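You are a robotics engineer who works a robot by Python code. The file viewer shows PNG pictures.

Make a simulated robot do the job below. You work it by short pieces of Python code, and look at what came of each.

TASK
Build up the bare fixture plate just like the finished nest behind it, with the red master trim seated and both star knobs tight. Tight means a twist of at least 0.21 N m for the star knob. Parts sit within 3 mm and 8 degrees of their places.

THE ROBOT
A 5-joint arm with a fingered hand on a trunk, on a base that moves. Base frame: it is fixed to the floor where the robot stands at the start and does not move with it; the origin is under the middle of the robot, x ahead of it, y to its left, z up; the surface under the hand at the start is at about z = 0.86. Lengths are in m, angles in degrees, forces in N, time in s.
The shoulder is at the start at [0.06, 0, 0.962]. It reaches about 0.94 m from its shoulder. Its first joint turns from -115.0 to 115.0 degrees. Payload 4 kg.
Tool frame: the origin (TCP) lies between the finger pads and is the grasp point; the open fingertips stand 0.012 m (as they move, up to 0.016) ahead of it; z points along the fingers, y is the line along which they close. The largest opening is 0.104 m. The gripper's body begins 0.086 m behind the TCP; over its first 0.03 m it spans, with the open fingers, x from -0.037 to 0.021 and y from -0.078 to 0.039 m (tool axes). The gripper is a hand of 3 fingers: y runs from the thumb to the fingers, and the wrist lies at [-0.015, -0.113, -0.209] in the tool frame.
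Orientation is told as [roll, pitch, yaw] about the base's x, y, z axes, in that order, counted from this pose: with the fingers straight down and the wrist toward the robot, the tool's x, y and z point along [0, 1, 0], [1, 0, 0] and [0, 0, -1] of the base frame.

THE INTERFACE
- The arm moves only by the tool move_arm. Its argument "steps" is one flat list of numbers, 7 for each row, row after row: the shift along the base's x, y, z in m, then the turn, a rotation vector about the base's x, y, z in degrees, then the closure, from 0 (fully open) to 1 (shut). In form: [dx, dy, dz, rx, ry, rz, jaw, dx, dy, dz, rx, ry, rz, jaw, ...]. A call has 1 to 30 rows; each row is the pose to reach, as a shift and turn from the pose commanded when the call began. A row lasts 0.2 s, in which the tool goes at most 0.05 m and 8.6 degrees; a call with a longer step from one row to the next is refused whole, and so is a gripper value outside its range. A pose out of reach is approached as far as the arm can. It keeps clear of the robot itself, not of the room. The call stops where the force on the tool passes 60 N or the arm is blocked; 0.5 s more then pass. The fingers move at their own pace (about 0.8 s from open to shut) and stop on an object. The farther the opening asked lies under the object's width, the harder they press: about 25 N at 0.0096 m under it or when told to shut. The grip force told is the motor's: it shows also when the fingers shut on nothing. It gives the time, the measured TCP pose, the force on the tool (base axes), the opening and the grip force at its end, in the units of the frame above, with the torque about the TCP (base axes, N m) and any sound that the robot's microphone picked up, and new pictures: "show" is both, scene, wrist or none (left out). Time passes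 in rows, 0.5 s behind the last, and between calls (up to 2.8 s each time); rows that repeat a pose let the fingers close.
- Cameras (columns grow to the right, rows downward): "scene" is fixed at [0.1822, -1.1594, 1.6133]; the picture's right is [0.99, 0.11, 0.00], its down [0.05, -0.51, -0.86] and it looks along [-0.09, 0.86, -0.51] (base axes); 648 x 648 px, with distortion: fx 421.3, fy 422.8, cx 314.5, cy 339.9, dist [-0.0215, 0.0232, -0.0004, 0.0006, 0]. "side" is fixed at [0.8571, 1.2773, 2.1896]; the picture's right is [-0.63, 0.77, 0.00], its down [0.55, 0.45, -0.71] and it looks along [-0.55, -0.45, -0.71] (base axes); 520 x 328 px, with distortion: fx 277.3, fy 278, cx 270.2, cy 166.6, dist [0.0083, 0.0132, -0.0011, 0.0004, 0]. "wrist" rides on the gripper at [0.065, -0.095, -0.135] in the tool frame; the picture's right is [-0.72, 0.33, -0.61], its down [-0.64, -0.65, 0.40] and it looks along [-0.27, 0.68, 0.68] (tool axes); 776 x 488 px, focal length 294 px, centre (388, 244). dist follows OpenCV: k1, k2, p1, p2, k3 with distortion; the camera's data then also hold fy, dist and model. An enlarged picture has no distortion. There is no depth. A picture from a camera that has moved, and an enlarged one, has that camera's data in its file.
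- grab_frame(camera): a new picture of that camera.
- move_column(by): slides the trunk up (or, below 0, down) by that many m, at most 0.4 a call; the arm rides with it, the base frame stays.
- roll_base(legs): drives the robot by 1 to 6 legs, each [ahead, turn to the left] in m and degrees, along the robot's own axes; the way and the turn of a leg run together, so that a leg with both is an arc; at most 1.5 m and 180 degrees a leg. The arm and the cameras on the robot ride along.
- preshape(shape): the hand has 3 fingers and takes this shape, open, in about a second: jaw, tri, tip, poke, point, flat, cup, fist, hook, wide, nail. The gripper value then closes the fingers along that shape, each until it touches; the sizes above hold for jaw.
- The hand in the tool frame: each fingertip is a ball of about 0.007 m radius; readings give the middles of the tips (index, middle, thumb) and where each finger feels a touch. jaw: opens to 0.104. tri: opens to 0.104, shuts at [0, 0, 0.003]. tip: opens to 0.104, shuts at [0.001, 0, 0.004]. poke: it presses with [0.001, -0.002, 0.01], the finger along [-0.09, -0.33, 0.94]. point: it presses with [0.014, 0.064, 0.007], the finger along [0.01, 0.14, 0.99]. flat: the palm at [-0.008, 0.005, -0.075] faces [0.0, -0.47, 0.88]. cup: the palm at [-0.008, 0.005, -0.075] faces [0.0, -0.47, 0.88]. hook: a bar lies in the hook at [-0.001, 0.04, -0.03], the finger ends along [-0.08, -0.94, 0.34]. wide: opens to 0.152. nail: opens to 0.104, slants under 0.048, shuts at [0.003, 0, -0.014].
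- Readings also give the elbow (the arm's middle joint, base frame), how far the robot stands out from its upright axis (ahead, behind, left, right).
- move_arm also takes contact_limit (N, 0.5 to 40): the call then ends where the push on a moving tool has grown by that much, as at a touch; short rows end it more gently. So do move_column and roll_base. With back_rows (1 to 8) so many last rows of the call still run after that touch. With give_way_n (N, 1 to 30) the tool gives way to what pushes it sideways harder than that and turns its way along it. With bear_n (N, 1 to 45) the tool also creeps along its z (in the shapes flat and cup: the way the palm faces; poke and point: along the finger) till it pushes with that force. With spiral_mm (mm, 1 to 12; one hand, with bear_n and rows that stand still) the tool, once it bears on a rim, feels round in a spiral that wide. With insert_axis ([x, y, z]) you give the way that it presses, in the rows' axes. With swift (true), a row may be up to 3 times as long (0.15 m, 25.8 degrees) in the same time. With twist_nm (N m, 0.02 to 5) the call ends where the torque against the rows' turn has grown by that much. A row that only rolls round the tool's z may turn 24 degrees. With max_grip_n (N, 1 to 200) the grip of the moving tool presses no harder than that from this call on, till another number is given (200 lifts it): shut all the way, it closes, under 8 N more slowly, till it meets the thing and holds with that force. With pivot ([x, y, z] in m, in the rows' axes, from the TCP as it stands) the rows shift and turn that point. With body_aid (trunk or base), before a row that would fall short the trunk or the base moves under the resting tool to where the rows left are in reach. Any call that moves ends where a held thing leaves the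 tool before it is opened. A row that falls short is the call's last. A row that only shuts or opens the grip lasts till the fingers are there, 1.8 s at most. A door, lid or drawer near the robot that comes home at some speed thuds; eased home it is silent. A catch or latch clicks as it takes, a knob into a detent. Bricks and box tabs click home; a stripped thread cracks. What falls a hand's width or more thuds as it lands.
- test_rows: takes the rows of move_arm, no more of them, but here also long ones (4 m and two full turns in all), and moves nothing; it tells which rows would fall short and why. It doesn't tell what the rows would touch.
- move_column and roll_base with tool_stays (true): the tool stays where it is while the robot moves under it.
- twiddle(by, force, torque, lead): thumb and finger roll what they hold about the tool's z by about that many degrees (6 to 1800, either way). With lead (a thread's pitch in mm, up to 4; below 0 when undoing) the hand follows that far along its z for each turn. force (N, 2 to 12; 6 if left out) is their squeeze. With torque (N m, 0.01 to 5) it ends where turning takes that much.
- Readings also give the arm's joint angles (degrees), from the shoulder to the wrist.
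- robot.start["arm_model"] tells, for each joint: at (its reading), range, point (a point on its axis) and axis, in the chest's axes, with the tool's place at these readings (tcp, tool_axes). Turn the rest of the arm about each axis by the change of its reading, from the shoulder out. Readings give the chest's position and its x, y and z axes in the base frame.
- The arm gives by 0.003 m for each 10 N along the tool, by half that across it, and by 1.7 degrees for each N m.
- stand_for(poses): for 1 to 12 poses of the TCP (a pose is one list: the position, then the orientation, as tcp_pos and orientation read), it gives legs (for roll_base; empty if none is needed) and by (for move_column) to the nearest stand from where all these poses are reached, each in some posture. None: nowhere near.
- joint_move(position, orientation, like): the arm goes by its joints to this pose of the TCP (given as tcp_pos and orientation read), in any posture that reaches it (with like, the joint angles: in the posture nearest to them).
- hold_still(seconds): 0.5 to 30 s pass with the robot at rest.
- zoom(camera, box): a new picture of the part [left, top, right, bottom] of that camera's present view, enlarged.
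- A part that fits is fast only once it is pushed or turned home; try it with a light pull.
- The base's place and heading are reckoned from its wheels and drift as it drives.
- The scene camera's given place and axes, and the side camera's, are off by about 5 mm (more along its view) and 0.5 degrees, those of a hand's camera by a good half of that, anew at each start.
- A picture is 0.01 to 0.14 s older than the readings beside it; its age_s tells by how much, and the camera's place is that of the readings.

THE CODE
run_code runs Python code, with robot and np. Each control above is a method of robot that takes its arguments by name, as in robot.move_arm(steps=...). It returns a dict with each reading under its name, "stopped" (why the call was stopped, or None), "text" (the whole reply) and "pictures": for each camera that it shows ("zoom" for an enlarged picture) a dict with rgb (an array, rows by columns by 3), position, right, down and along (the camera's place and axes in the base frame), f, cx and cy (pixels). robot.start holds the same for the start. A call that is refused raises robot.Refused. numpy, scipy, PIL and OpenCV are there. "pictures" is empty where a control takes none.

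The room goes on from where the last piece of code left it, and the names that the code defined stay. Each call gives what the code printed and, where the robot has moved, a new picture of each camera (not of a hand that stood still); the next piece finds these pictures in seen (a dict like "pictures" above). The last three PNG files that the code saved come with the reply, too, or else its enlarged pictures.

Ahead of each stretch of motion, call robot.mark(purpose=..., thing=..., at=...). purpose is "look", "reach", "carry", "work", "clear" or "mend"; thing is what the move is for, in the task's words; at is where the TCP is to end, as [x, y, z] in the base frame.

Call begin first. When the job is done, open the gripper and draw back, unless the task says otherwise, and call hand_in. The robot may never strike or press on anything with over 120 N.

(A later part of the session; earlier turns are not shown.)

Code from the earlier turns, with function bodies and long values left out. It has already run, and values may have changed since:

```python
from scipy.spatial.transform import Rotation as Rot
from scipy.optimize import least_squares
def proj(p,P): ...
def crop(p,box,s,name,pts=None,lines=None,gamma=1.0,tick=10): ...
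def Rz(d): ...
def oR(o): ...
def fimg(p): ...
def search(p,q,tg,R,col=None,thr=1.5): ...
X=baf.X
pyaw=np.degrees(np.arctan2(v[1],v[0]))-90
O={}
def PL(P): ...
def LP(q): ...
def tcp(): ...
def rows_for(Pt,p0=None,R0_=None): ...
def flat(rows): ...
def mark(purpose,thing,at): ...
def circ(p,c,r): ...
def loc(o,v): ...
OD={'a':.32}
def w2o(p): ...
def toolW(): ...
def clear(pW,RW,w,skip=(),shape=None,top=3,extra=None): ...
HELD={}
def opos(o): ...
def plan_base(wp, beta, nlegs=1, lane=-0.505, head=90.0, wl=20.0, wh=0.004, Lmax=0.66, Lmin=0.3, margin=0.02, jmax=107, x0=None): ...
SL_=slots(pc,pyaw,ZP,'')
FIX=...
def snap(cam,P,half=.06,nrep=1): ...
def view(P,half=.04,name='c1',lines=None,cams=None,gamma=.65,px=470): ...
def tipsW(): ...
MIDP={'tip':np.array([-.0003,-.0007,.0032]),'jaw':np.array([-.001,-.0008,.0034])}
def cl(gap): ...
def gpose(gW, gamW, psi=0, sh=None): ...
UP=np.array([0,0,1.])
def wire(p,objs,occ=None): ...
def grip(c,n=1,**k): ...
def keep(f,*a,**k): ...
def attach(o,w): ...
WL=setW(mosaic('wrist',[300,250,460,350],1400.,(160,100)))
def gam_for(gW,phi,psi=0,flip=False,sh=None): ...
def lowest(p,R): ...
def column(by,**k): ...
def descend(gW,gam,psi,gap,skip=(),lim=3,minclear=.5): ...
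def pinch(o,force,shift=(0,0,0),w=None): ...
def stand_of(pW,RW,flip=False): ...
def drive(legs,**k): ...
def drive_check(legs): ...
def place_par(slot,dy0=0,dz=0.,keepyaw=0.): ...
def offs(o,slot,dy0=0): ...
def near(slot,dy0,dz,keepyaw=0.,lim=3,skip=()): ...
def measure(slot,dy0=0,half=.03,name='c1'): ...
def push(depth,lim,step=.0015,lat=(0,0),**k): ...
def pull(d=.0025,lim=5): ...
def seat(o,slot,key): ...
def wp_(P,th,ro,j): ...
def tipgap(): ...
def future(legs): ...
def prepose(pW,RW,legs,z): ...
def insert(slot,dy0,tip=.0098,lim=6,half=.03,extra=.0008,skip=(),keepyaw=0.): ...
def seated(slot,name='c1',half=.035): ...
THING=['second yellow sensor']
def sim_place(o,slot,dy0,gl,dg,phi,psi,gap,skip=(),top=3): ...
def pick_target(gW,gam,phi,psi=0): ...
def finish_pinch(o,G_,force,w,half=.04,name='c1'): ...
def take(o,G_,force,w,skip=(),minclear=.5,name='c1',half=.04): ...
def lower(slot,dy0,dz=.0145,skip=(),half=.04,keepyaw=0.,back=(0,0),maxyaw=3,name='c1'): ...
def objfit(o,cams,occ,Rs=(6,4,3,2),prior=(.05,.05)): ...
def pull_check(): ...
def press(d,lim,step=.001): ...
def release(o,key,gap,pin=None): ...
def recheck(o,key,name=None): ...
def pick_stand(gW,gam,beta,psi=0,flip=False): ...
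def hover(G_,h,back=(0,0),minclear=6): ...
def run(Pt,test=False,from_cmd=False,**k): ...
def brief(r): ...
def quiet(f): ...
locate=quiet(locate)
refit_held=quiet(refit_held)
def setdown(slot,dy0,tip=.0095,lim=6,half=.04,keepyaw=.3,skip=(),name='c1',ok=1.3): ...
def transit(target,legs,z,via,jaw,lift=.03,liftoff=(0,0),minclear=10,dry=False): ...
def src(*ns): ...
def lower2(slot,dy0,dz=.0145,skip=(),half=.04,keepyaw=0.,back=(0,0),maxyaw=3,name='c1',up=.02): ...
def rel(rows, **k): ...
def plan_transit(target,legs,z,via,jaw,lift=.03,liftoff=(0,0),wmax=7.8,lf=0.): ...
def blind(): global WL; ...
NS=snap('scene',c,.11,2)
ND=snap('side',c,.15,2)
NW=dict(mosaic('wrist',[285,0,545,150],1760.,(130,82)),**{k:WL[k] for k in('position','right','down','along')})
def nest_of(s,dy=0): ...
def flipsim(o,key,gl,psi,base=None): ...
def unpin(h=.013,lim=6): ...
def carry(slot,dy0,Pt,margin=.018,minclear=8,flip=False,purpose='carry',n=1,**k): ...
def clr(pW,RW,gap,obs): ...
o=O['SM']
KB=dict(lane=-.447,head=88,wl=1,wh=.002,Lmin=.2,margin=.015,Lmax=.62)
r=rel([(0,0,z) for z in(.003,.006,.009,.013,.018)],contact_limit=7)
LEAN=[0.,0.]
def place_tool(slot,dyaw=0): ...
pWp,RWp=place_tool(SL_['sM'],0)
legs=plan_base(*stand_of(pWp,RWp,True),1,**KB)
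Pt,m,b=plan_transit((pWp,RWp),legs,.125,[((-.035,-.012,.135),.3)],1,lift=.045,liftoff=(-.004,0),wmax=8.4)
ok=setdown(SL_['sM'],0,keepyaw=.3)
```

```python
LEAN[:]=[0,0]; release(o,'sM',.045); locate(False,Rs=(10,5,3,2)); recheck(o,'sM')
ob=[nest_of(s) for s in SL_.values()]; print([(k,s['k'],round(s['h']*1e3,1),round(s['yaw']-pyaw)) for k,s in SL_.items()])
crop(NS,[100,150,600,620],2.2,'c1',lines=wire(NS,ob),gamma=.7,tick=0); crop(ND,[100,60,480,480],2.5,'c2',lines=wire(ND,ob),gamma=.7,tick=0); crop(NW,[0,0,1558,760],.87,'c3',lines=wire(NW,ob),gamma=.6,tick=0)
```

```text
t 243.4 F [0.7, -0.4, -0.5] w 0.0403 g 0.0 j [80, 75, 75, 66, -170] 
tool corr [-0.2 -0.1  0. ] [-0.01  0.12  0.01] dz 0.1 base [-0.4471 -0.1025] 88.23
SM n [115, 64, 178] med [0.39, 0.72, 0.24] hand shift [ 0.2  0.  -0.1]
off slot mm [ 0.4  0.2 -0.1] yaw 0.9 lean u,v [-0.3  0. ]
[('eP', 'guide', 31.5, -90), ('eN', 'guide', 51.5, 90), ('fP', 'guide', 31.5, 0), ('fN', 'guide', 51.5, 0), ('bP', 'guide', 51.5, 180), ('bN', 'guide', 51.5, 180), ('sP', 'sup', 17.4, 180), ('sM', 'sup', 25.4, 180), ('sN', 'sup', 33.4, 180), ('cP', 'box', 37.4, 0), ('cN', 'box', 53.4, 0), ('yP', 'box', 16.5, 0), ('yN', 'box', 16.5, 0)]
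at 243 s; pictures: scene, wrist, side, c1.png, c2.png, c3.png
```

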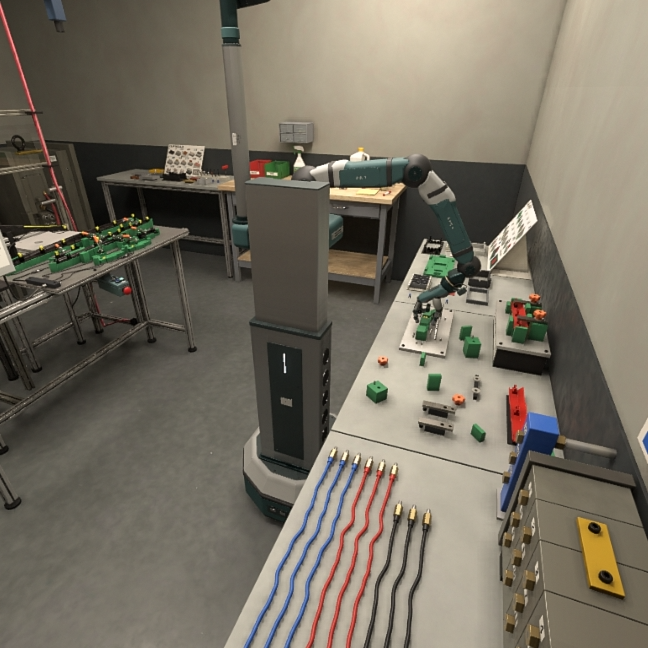

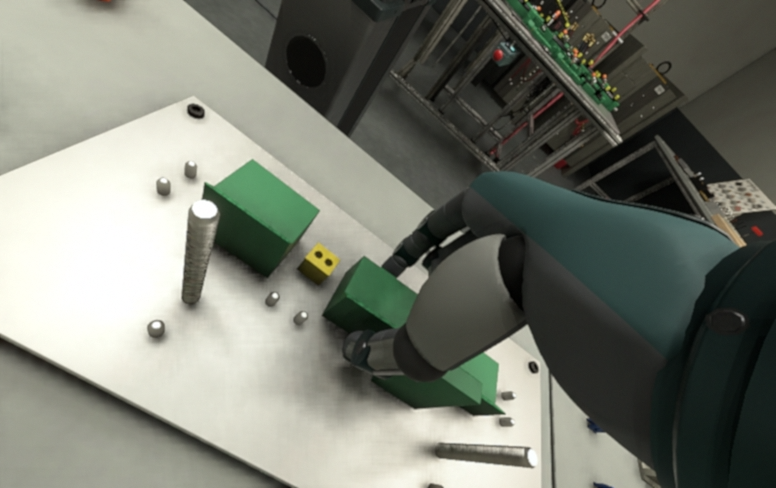

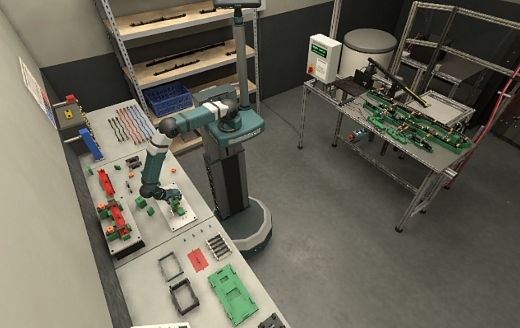

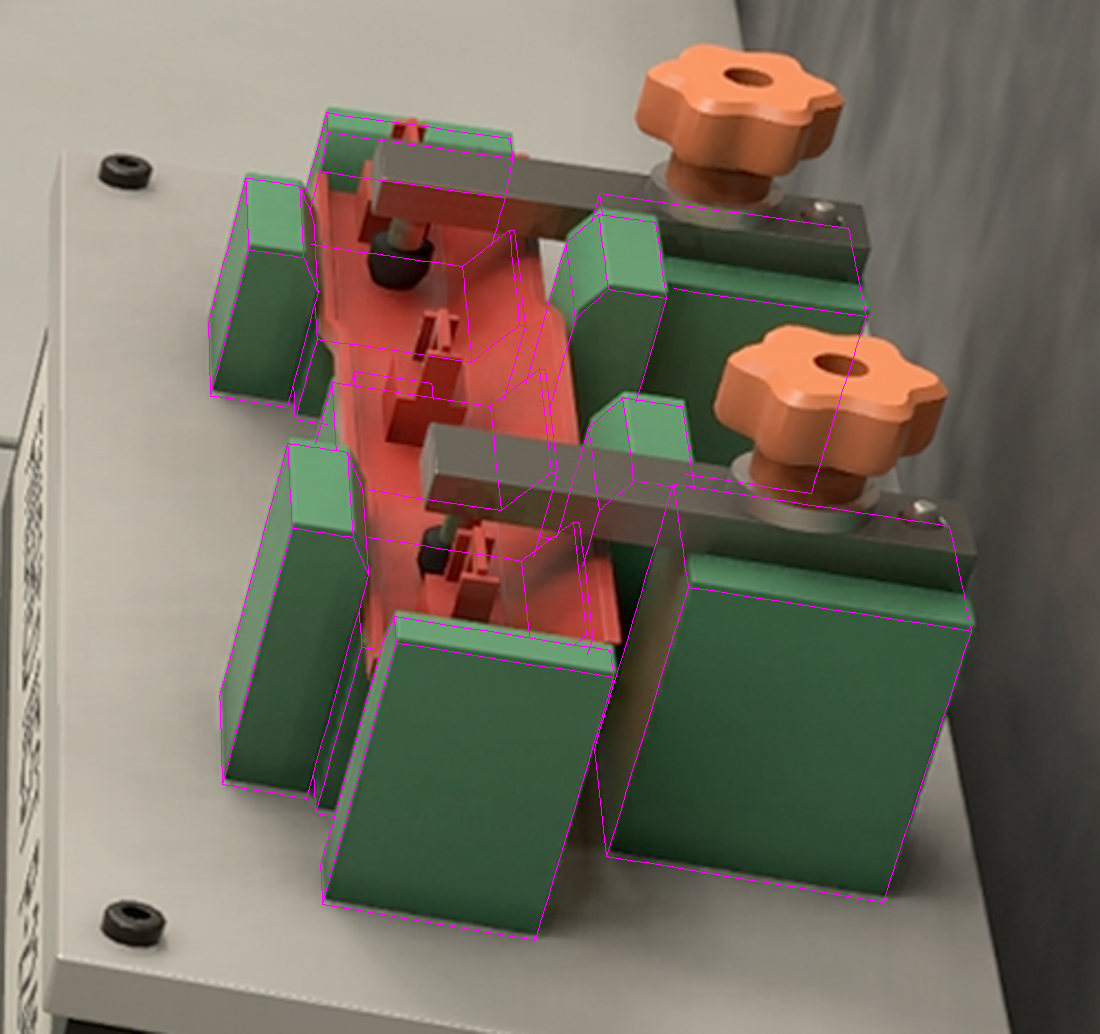

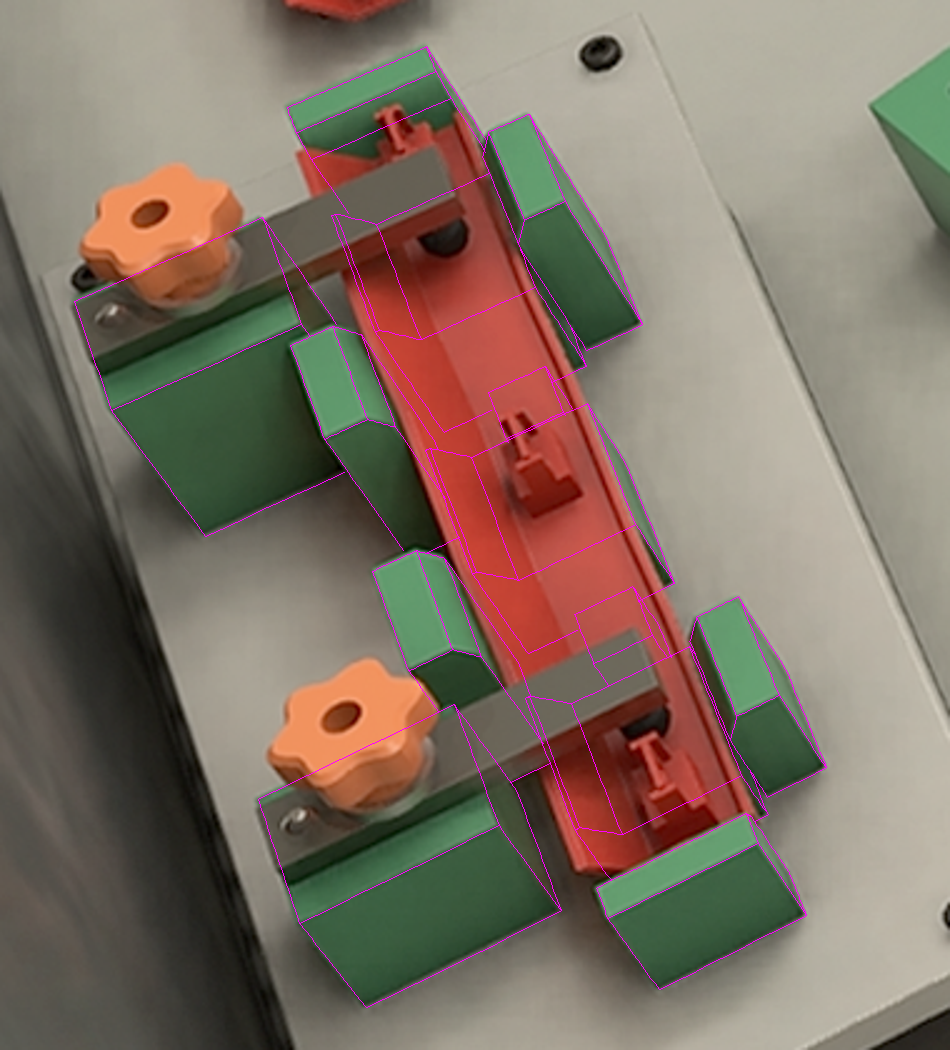

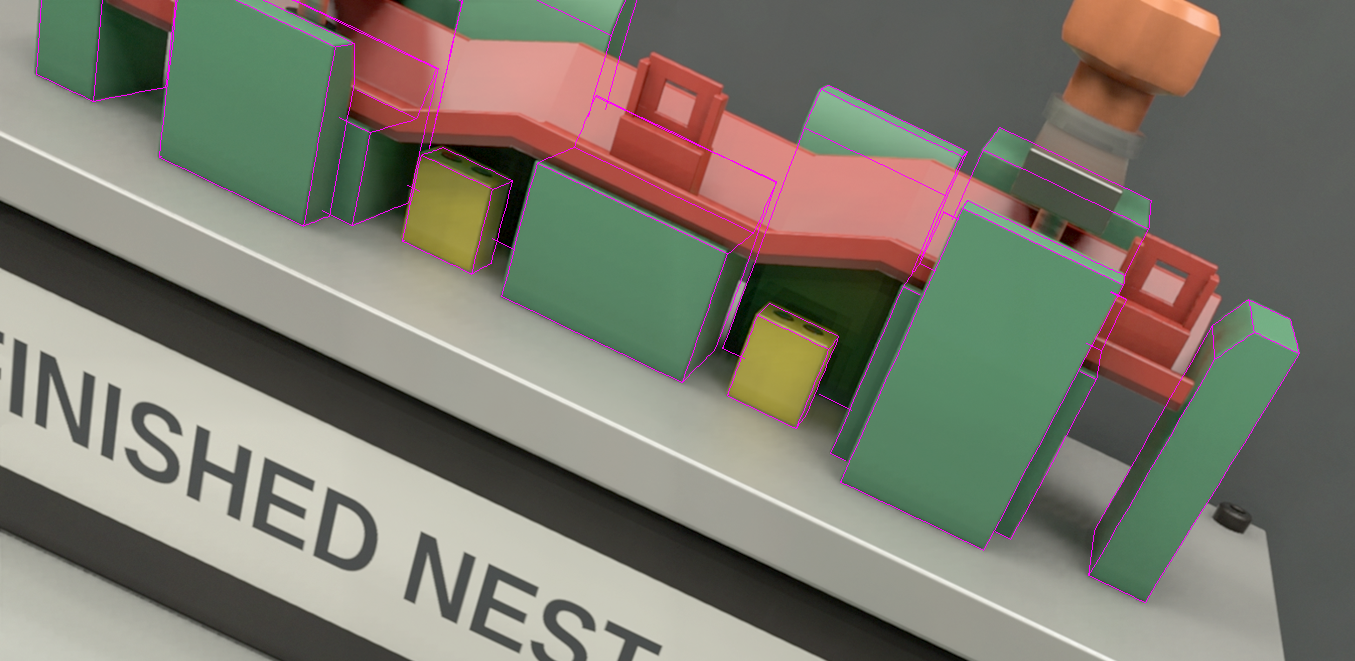

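```python
def ring(p,c,r,R=np.eye(3),n=36):
    t=np.radians(np.linspace(0,360,n+1)); return proj(p,np.array(c)+np.c_[r*np.cos(t),r*np.sin(t),0*t]@R.T)
def fitring(cams,c,r,R=np.eye(3),keys='xyr',Rs=(8,4,2),col=None,mask=None,thr=1.5):
    # fits a circle (centre, radius) to image edges
    x=np.r_[np.array(c)*1e3,r*1e3]; x0=x.copy(); t=np.radians(np.arange(0,360,7.5)); pr=np.array([0 if k in keys else 50 for k in 'xyzr'])+.01
    pts=lambda x,t:(x[:3]+np.c_[x[3]*np.cos(t),x[3]*np.sin(t),0*t]@R.T)*1e-3
    for Rr in Rs:
        M=[]
        for p in cams:
            fimg(p); q=proj(p,pts(x,t)); tg=proj(p,pts(x,t+.01))-q; tg/=np.linalg.norm(tg,axis=1)[:,None]
            m,n,ok=search(p,q,tg,Rr,col,thr)
            if mask is not None: ok=ok&mask(p,pts(x,t))
            M.append((p,t[ok],m[ok],n[ok]))
        f=lambda x:np.concatenate([((proj(p,pts(x,tt))-m)*n).sum(1) for p,tt,m,n in M]+[(x-x0)*pr])
        r_=least_squares(f,x,loss='cauchy',f_scale=.7); x=r_.x
    return x[:3]*1e-3,x[3]*1e-3,float(np.median(abs(r_.fun))),[len(m[1]) for m in M]
for k in('CL','CH'):
    o=O[k]; c=loc(o,[0,0,o['h']]); cams=[snap('scene',c-UP*.015,.04,3),snap('side',c-UP*.015,.04,3)]
    cc,rr,md,n=fitring(cams,loc(o,[-.0057,0,o['h']]),.0045); print(k,((cc-opos(o))@oR(o)*1e3).round(2),rr*1e3,md,n,o['t'],o['w'])
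    view(c,.03,'c1' if k=='CL' else 'c2',lambda p:wire(p,[o])+[ring(p,cc,rr),ring(p,loc(o,[.0134,0,o['h']]),.003)],cams=cams,px=600)
o=O['CL']
for phi in(8,12,16):
    for psi in(0,5):
        gl=np.array([0,0,.030]); print(phi,psi,[clr(*pick_target(opos(SL_['cP'])+gl+UP*dz,SL_['cP']['yaw'],phi,psi),.050,[FIX['studP'],O['G1'],O['SL']]) for dz in(0,.003,.006)],stand_of(*pick_target(loc(o,gl),o['yaw'],phi,psi),True)[1])
```

```text
CL [-6.15 -0.01 37.42] 4.407974610774337 0.06748180707902506 [48, 0] 0.04354713415573783 0.039811194405133185
CH [-6.16 -0.1  53.44] 4.294996969185682 0.08876714960512581 [48, 48] 0.04392389749887294 0.039681257117002156
8 0 [(-2.862818674698146, 'SL'), (-0.1078229041669744, 'SL'), (2.7879256857910515, 'SL')] -27.096353068620942
8 5 [(-0.27072038045536717, 'SL'), (2.605843689504673, 'SL'), (5.539030587706129, 'SL')] -25.72867922933392
12 0 [(-2.8469722349780557, 'SL'), (-0.0904594847931468, 'SL'), (2.805715838314568, 'SL')] -22.134955644784213
12 5 [(-0.2530542878461609, 'SL'), (2.6238692312939422, 'SL'), (5.557173762907693, 'SL')] -20.207773174260865
16 0 [(-2.8321917926867317, 'SL'), (-0.07428401797223827, 'SL'), (2.8222839679851965, 'SL')] -17.467252115804285
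16 5 [(-0.23659755403365734, 'SL'), (2.64065627068866, 'SL'), (5.5740685127227865, 'SL')] -15.10251021367094
at 243 s; pictures: c1.png, c2.png
```

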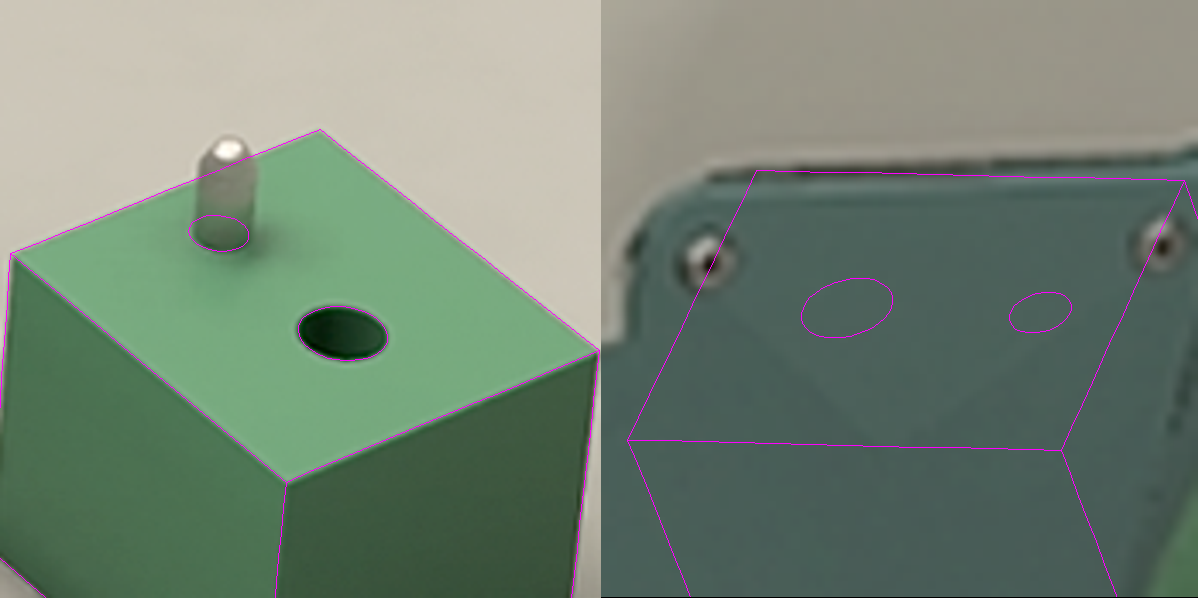

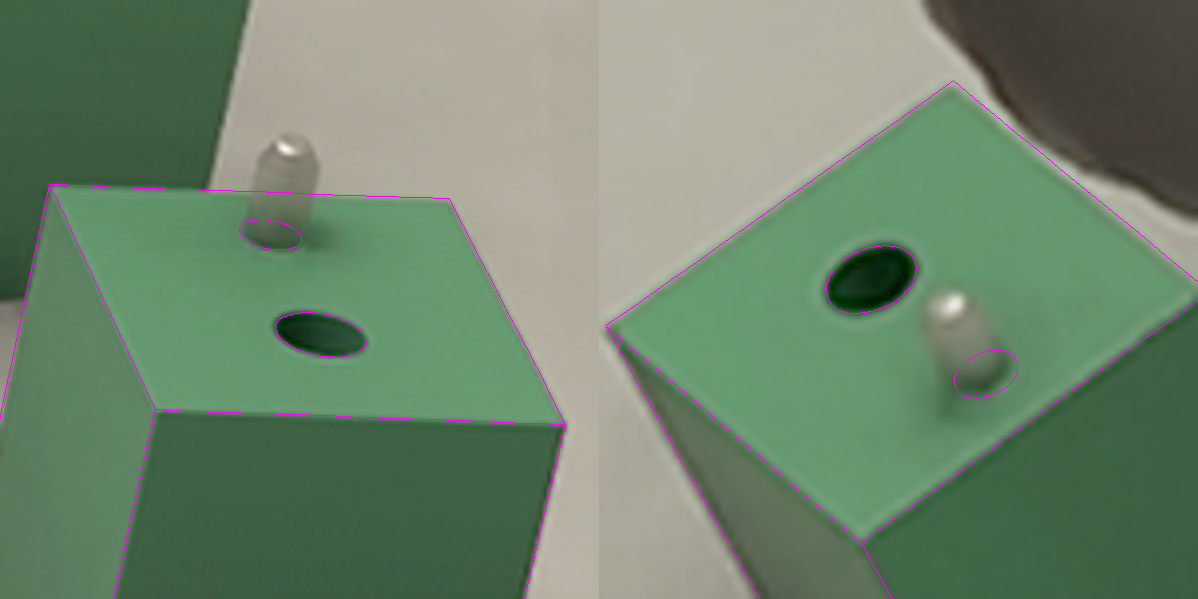

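```python
STUD={}
for k,xk in(('P','stP'),('N','stN')):
    c=X[xk]; cams=[snap('scene',c,.02,3),snap('side',c,.02,3),WL]
    cc,rr,md,n=fitring(cams,c,.0031,keys='xyzr',Rs=(6,4,2)); print(k,(PL(cc)*1e3).round(2),rr*1e3,md,n); STUD[k]=cc
    view(c,.012,'c1' if k=='P' else 'c2',lambda p:[ring(p,cc,rr),ring(p,cc-UP*.002,.004),ring(p,cc-UP*.008,.004)],cams=cams,px=400)
for k,v_ in(('cP',.0798),('cN',-.0798)): q=LP([.0369,v_,0]); SL_[k].update(x=q[0],y=q[1])
o=O['CL']; psi=3; gl=np.array([0,0,.030]); G_=dict(g=loc(o,gl),gam=o['yaw'],psi=psi,gap=.060)
tg=pick_target(G_['g'],G_['gam'],14,psi); print(stand_of(*tg,True),clear(*tg,.06,top=4))
KB=dict(lane=-.46,head=86,wl=3,wh=.002,Lmin=.28,margin=.02,Lmax=.61); legs=plan_base(*stand_of(*tg,True),1,**KB)
Pt,m,b=plan_transit(tg,legs,.125,[],cl(G_['gap']),lift=.06,liftoff=(0,-.002),wmax=8.3)
```

```text
P [31.08 79.9  73.55] 2.9983050142516166 0.20006615776478406 [47, 48, 48]
N [ 30.9  -79.15  89.19] 2.9931507751643442 0.12135581197265066 [48, 0, 20]
(array([ 0.035 , -0.45  ,  0.2382]), np.float64(-18.537410064277083)) [(7.7, 'CL', 0), (20.9, 'table', 0), (88.7, 'bar1', 45), (103.2, 'bar2', 45)]
legs [[-0.2434, -2.35]] end [-0.459 -0.345] 85.9 wrist r 0.517 clear 0.041 cost 0.24
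prepose [-0.0703 -0.1806  0.125 ] 216.4 -155.9 res -0.0
clear: SM/4 SM/10 SM/40 studN/25 studN/48 SH/80 G2/92 G2/95
8 rows
at 243 s; pictures: c1.png, c2.png
```

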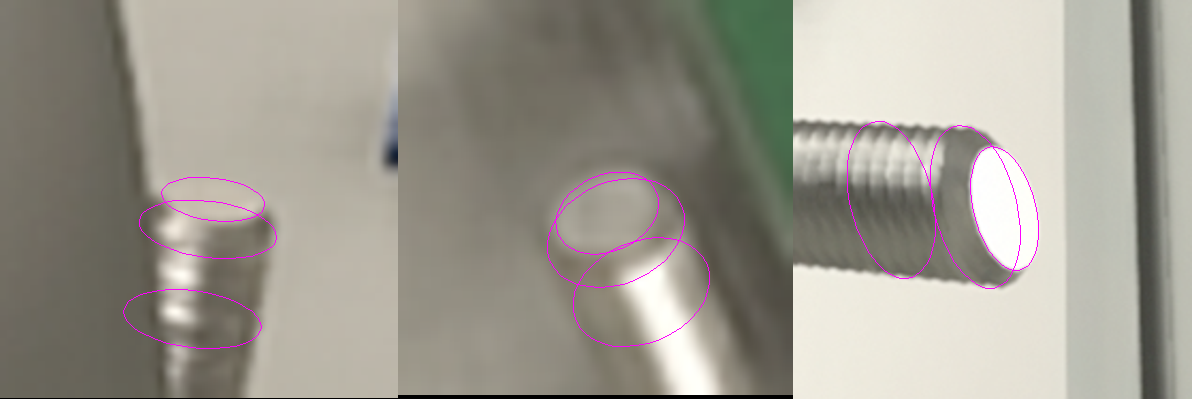

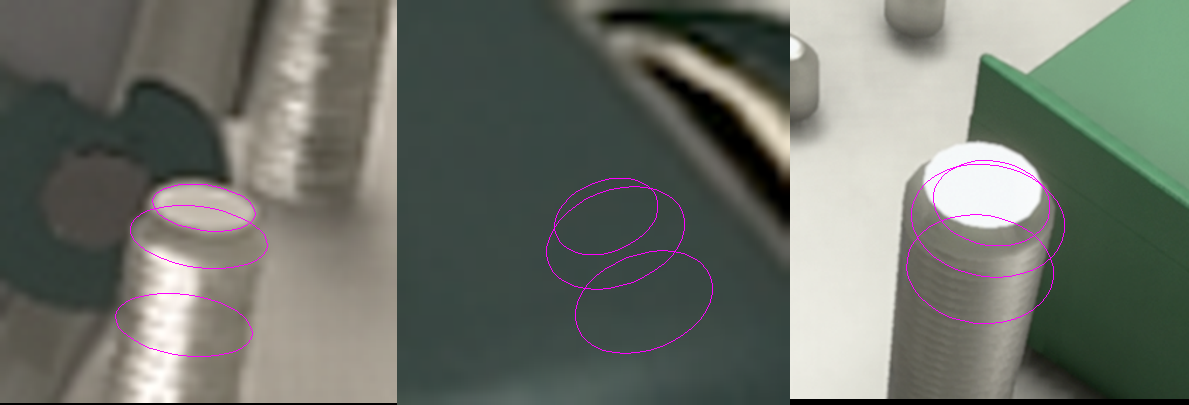

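```python
THING[0]='low clamp block'; mark('reach',THING[0],w2o(tg[0])); r=run(Pt); assert drive_check(legs)>15; r=drive(legs)
def loc_try(*a,**k):
    try: return locate(*a,**k)
    except ValueError: print('no landmarks'); return blind()
loc_try(True,'c1',Rs=(16,8,4,2)); tp_=tipsW(); view(tp_[[0,2]].mean(0),.06,'c2',lambda c_:[circ(c_,t,.007) for t in tp_[[0,2]]]); print(gpose(G_['g'],G_['gam'],G_['psi']))
```

```text
t 245.5 F [0.5, -0.5, 0.0] w 0.0595 g 0.1 j [105, 59, 92, 66, -156] 
drive: hand (76.6, 'CL') base [84, 122, 115, 91, 66, 40]
t 247.4 F [-0.3, -0.2, -0.3] w 0.0595 g 0.2 j [104, 59, 92, 66, -156] 
    base by wheels [-0.46  -0.343] 85.3
tool corr [-0.2  1.3 -1. ] [0.33 0.31 0.02] dz -1.0 base [-0.4635 -0.3467] 85.54
(array([ 0.2639, -0.2046,  0.8949]), np.float64(216.4526910153148), np.float64(-155.46038906771358), 14.30681422607837)
at 247 s; pictures: scene, wrist, side, c0.png, c1.png, c2.png
```

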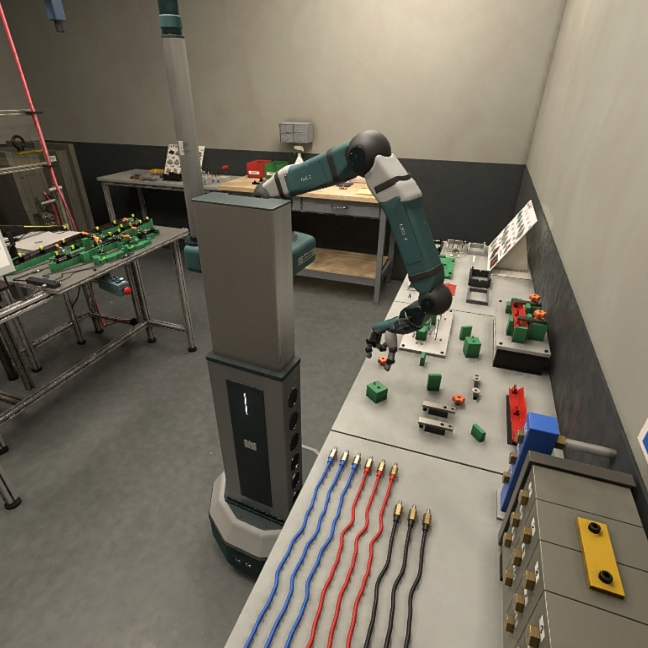

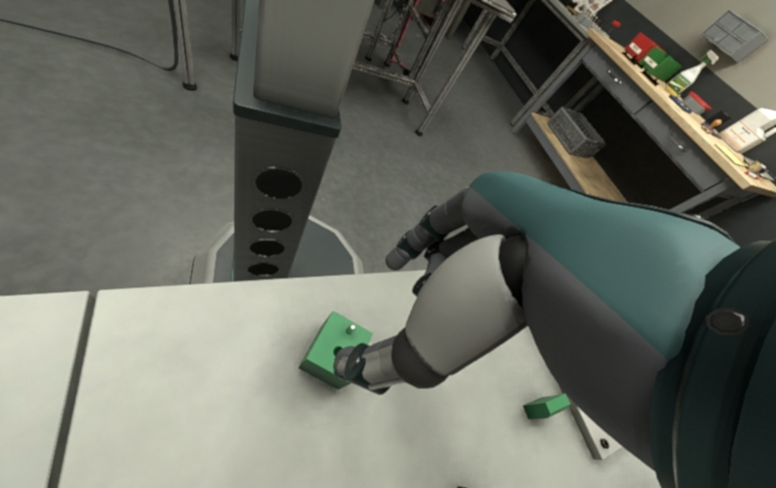

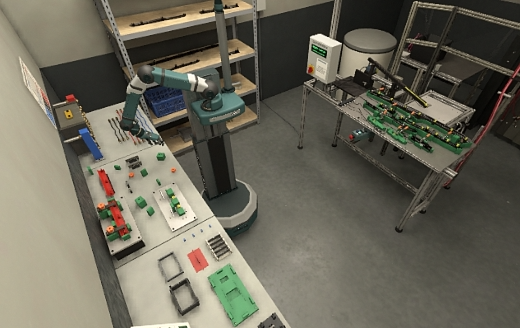

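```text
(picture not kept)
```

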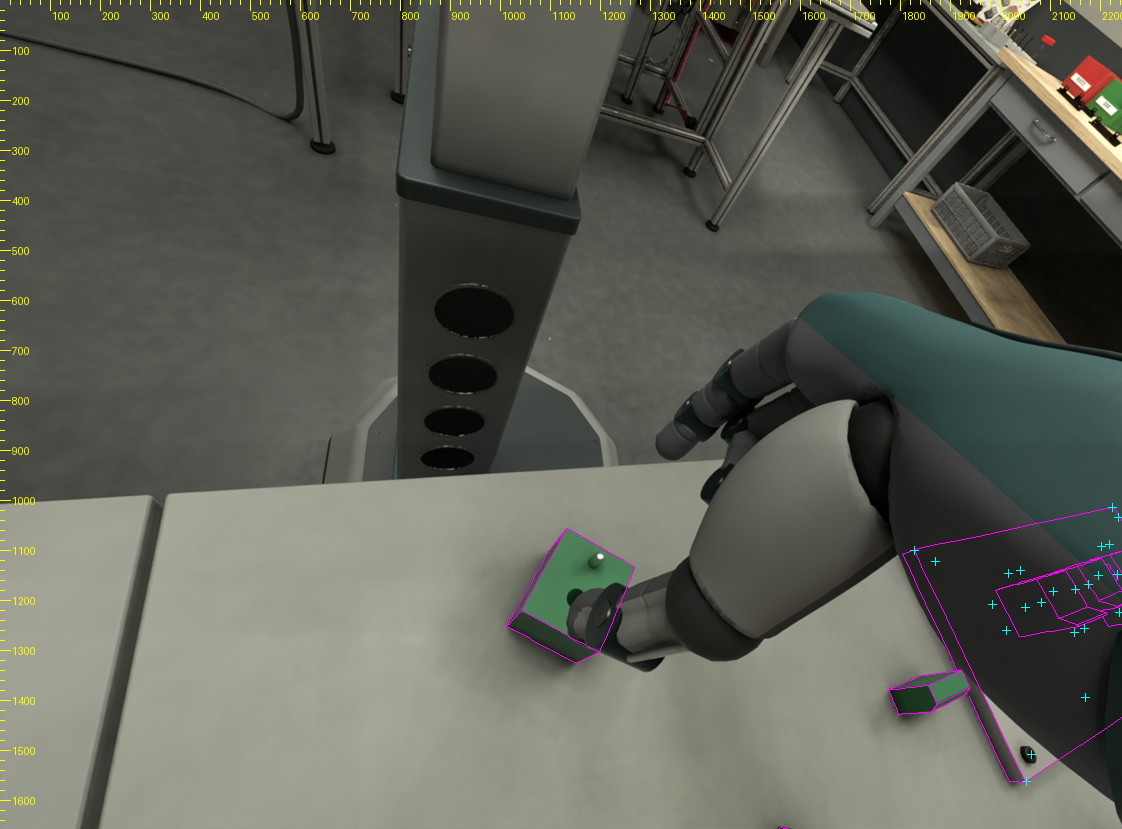

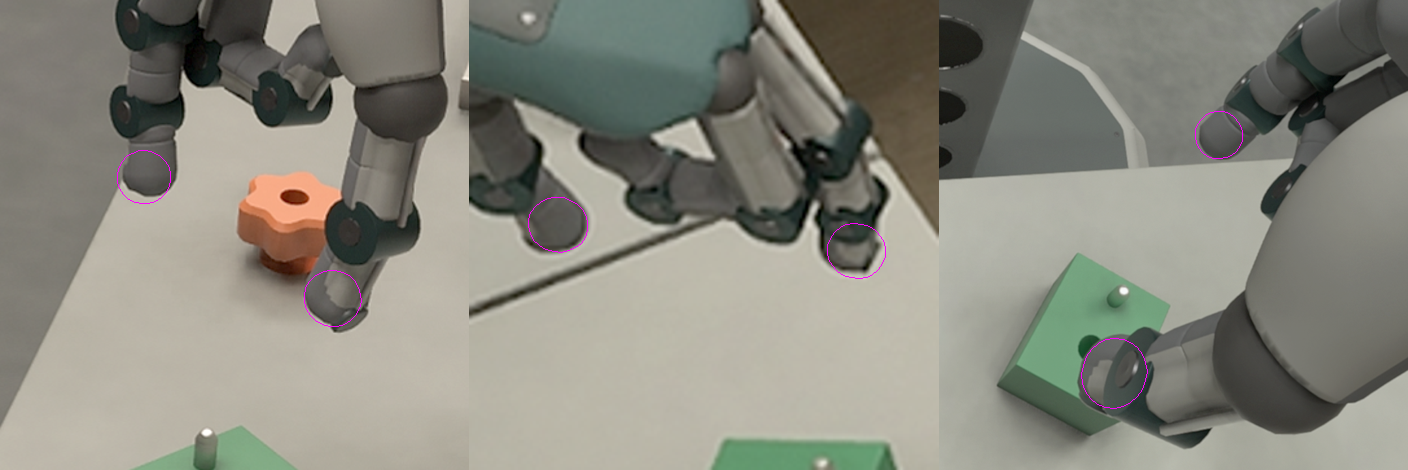

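```python
_locq=locate
def locate(*a,**k):
    try: return _locq(*a,**k)
    except ValueError: print('no landmarks'); return blind()
hover(G_,.028); r=descend(G_['g'],G_['gam'],G_['psi'],G_['gap']); assert not r['stopped']
locate(False,Rs=(10,5,3,2),sig=(5,5,1.5,.03,.03,.1)); pW,RW=toolW(); d=G_['g']-(pW+RW@MIDP['tip']); print('off',(d@RW*1e3).round(1)); assert np.linalg.norm(d)<.004
d[2]*=.7; r=pinch(o,15,Rz(-OD['a'])@d,.044); HELD['w']=tipgap()-.002; print(tipgap())
blind(); c=loc(o,[0,0,.02]); refit_held(name='c1'); print(((tipsW()-opos(o))@oR(o)*1e3).round(1)[[0,2]], PL(opos(o)),o['rx'],o['ry'],o['yaw']-pyaw)
pWp,RWp=place_tool(SL_['cP'],0); print(stand_of(pWp,RWp)); KB=dict(lane=-.465,head=88,wl=3,wh=.002,Lmin=.28,margin=.02); legs=plan_base(*stand_of(pWp,RWp),1,**KB)
Pt,m,b=plan_transit((pWp,RWp),legs,.145,[((-.06,-.36,.15),.45)],1,lift=.05,wmax=8.4)
```

```text
lean 14.3
clear: CL/63 CL/39 CL/26 CL/20 CL/17
t 248.7 F [0.1, -0.1, 0.9] w 0.0595 g 0.1 j [104, 68, 86, 63, -156] 
LOCATE REJECTED [ 0.6  0.4 -0. ] [ 0.66  0.15 -0.05]
clear: CL/12 CL/8 CL/8 CL/8
t 250.2 F [0.5, -0.5, 0.1] w 0.0595 g 0.0 j [104, 72, 82, 62, -155] 
tool corr [ 1.  -0.4  0.5] [ 0.68  0.08 -0.04] dz -0.5 base [-0.4629 -0.3488] 85.53
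off [-0.2  1.2  0.2]
t 252.3 F [0.3, 0.4, 0.0] w 0.038 g 14.8 j [104, 72, 82, 62, -155] 
    tips [[-0.0008, 0.0245, 0.0042], [-0.0079, -0.0024, -0.0551], [-0.0005, -0.0287, 0.0039]]
0.0417
CL n [151, 52, 154] med [0.29, 0.21, 0.25] hand shift [ 0.7  0.2 -0.1] | in-hand change [ 0.6 -1.8 -0. ] [0.8 0.3 0.8]
[[ 26.3  -0.3  27.9]
 [-26.8  -0.6  30.1]] [-0.0842 -0.4413  0.0002] -0.9553861798156504 -0.44409530662861096 141.81686476919265
(array([-0.0667,  0.0117,  0.248 ]), np.float64(19.492283080693113))
legs [[0.1632, 3.86]] end [-0.455 -0.185] 89.4 wrist r 0.411 clear 0.053 cost 0.17
prepose [ 0.0484 -0.1179  0.145 ] 142.7 24.0 res -0.0
clear: table/4 table/28 table/53 table/59 table/65 table/71 table/79 table/86 table/94 table/100 G3/100 G3/95 G3/89 G3/88 G2/84 G2/75 G2/73 G2/75 G2/84 studN/66 studN/49 studN/31 studN/26
23 rows
at 252 s; pictures: scene, wrist, side, c0.png, c1.png
```

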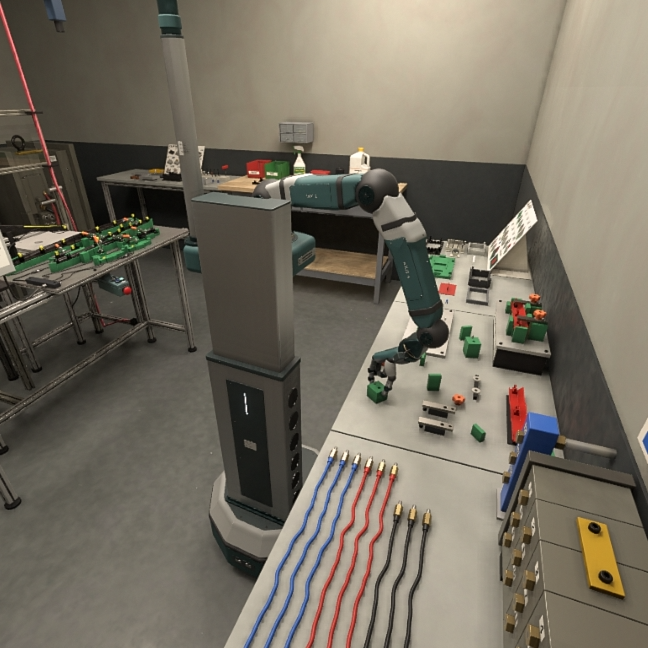

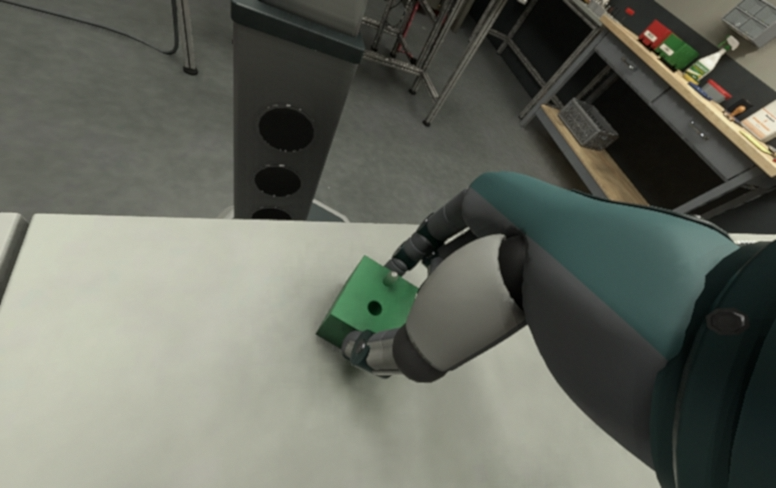

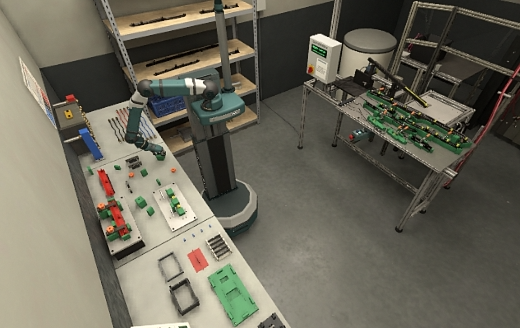

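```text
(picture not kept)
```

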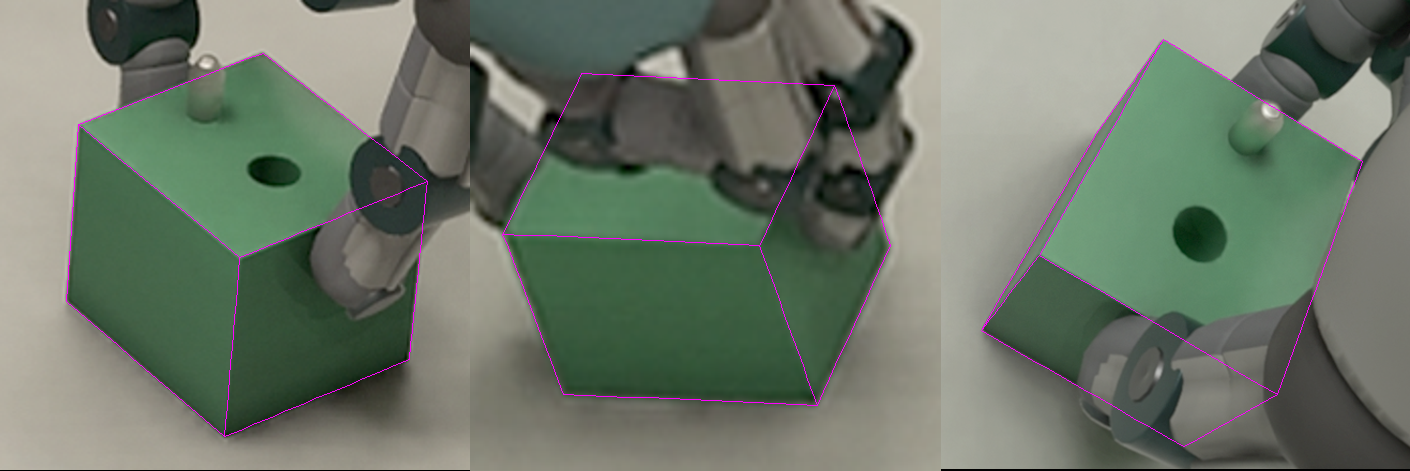

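```python
carry(SL_['cP'],0,Pt,**KB); offs(o,SL_['cP'])
```

```text
t 257.4 F [-0.7, 0.0, -0.5] w 0.038 g 15.0 j [70, 47, 117, -22, 24] 
tool corr [0.7 1.2 0.8] [ 0.07 -0.23  0.03] dz 0.2 base [-0.4615 -0.3474] 85.55
CL n [127, 79, 158] med [0.29, 0.19, 0.16] hand shift [-0.2 -0.  -0.3] | in-hand change [-1.2  0.2  0.4] [ 0.2 -1.2 -1.4]
CL n [125, 79, 158] med [0.29, 0.15, 0.16] hand shift [-0.  -0.  -0.1] | in-hand change [ 0.  -0.  -0.1] [-0. -0. -0.]
(array([-0.068 ,  0.0109,  0.2475]), np.float64(19.446403008735643))
legs [[0.1622, 3.86]] end [-0.455 -0.185] 89.4 wrist r 0.409 clear 0.054 cost 0.17
drive: hand (23.9, 'studN') base [58, 75, 91, 108, 130, 121]
t 259.1 F [-0.1, -0.4, -1.0] w 0.038 g 14.8 j [70, 48, 117, -22, 24] 
    base by wheels [-0.454 -0.187] 89.5
tool corr [-0.3  0.7 -0.2] [ 0.25 -0.2   0.01] dz -0.4 base [-0.4541 -0.1862] 89.57
CL n [112, 93, 154] med [0.13, 0.22, 0.25] hand shift [-0.4  0.1 -0.4] | in-hand change [-0.2 -0.   0.1] [ 0.1  0.1 -0.4]
yaw left 0.5553273663065993 [(1.8, 'SL', 40), (10.2, 'studP', 40), (11.5, 'G1', 46)]
off slot mm [-0.5 -0.4 99.3] yaw 2.1 lean u,v [-0.3  0.9]
at 259 s; pictures: scene, wrist, side, c0.png
```

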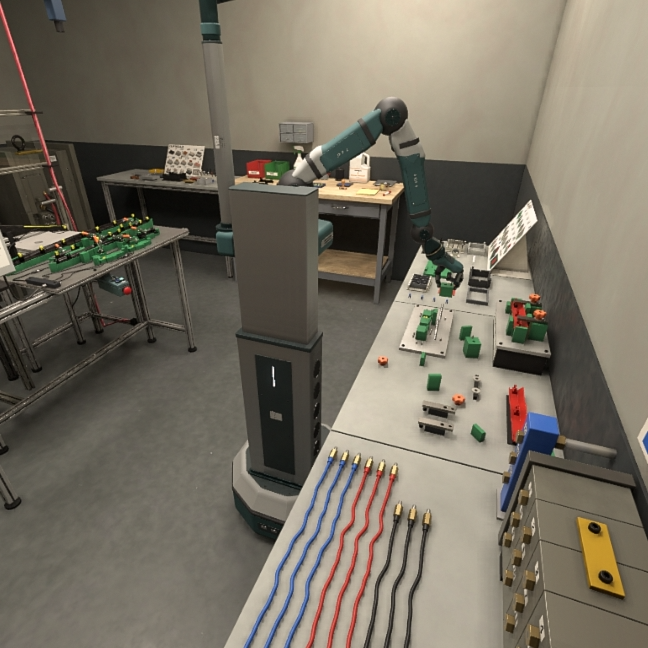

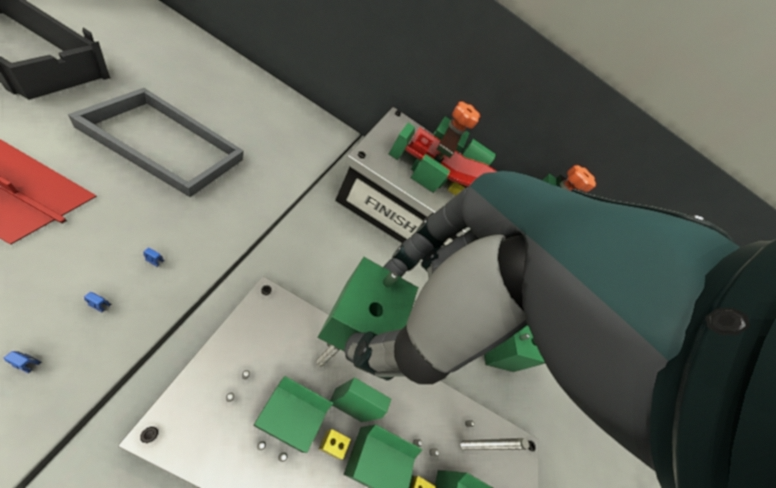

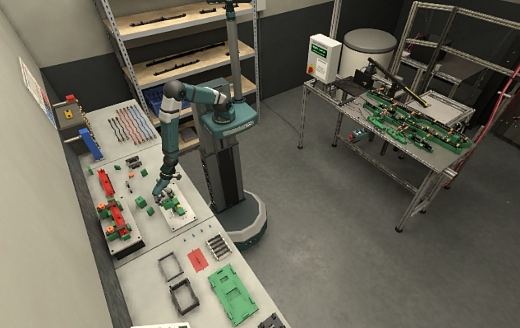

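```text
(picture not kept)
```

```python
p,th,ro,dy=place_par(SL_['cP'],0,.066)
Pt=np.array([wp_(p+UP*z,th,ro,1) for z in(.026,.016,.008,.003,0)]); r=run(Pt); measure(SL_['cP'],0,.04,None); refit_held(name='c1'); d=offs(o,SL_['cP'])
def hole_off(o,lx,stud): 
    h=loc(o,[lx,0,0]); d=(h-stud)@Rz(pyaw)*1e3; print('hole off stud tip',d.round(1)); return d
STUD={'P':LP([.0309,.0798,.0735]),'N':LP([.0309,-.0798,.0895])}; hole_off(o,-.0061,STUD['P'])
```

```text
t 260.5 F [0.0, -0.6, 0.0] w 0.038 g 15.4 j [70, 53, 114, -25, 26] 
tool corr [-0.1 -0.8  1.3] [ 0.25 -0.14 -0.09] dz 0.5 base [-0.4545 -0.1874] 89.46
CL n [119, 94, 159] med [0.29, 0.26, 0.23] hand shift [-0.2  0.1 -0.4] | in-hand change [ 0.5 -0.1  0.3] [0.  0.2 1.2]
off slot mm [-0.6 -0.6 66.6] yaw -0.6 lean u,v [ 0.4 -0.1]
CL n [119, 95, 159] med [0.24, 0.2, 0.24] hand shift [-0.   0.  -0.3] | in-hand change [ 0.1 -0.1 -0.2] [-0.1 -0.  -0. ]
off slot mm [-0.7 -0.5 66.6] yaw -0.6 lean u,v [ 0.4 -0.1]
hole off stud tip [-0.8 -0.5  5.1]
at 260 s; pictures: scene, wrist, side, c0.png, c1.png
```

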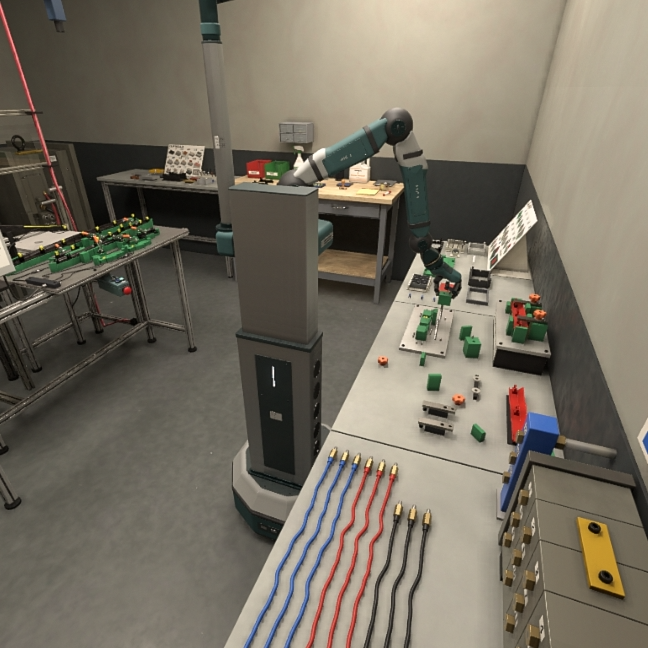

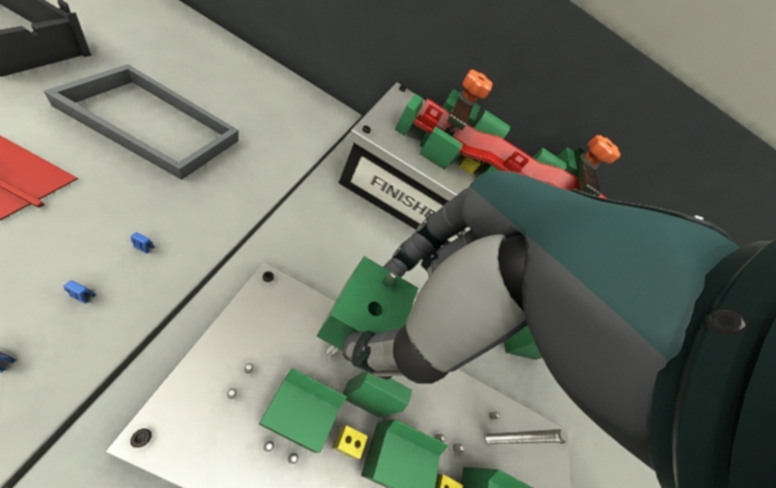

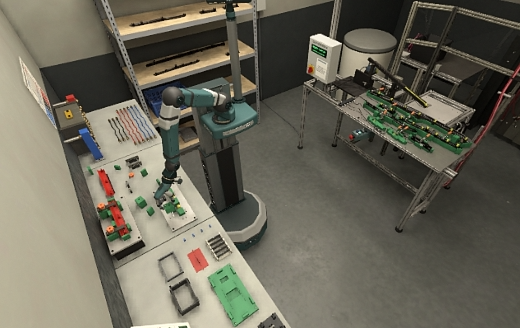

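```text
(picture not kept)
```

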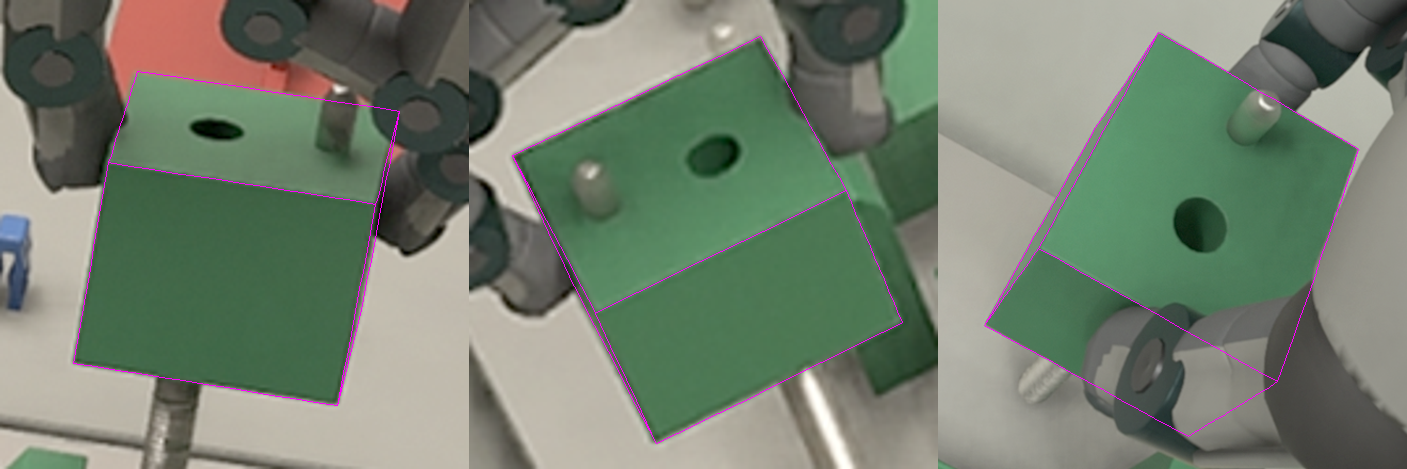

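```python
mark('work',THING[0],tcp()[0]-UP*.06); du,dv=.0008,.0005
r=rel([(du,dv,-z) for z in(.0015,.0035,.005,.0065,.008,.0105,.014,.019,.024,.029,.034,.039,.044,.049,.053,.055)],contact_limit=6)
d=measure(SL_['cP'],0,.04,'c1')
```

```text
t 264.0 F [-1.0, 0.3, -0.6] w 0.038 g 15.0 j [70, 62, 109, -28, 26] 
tool corr [1.7 0.9 1.7] [ 0.49 -0.21  0.14] dz 1.5 base [-0.4524 -0.1876] 89.61
CL n [92, 93, 160] med [0.25, 0.17, 0.3] hand shift [ 0.1  0.  -0.1] | in-hand change [ 0.1 -0.2 -0.1] [ 0.2  0.1 -0. ]
off slot mm [ 0.7 -0.5 11.9] yaw -0.5 lean u,v [ 0.6 -0.2]
at 264 s; pictures: scene, wrist, side, c0.png, c1.png
```

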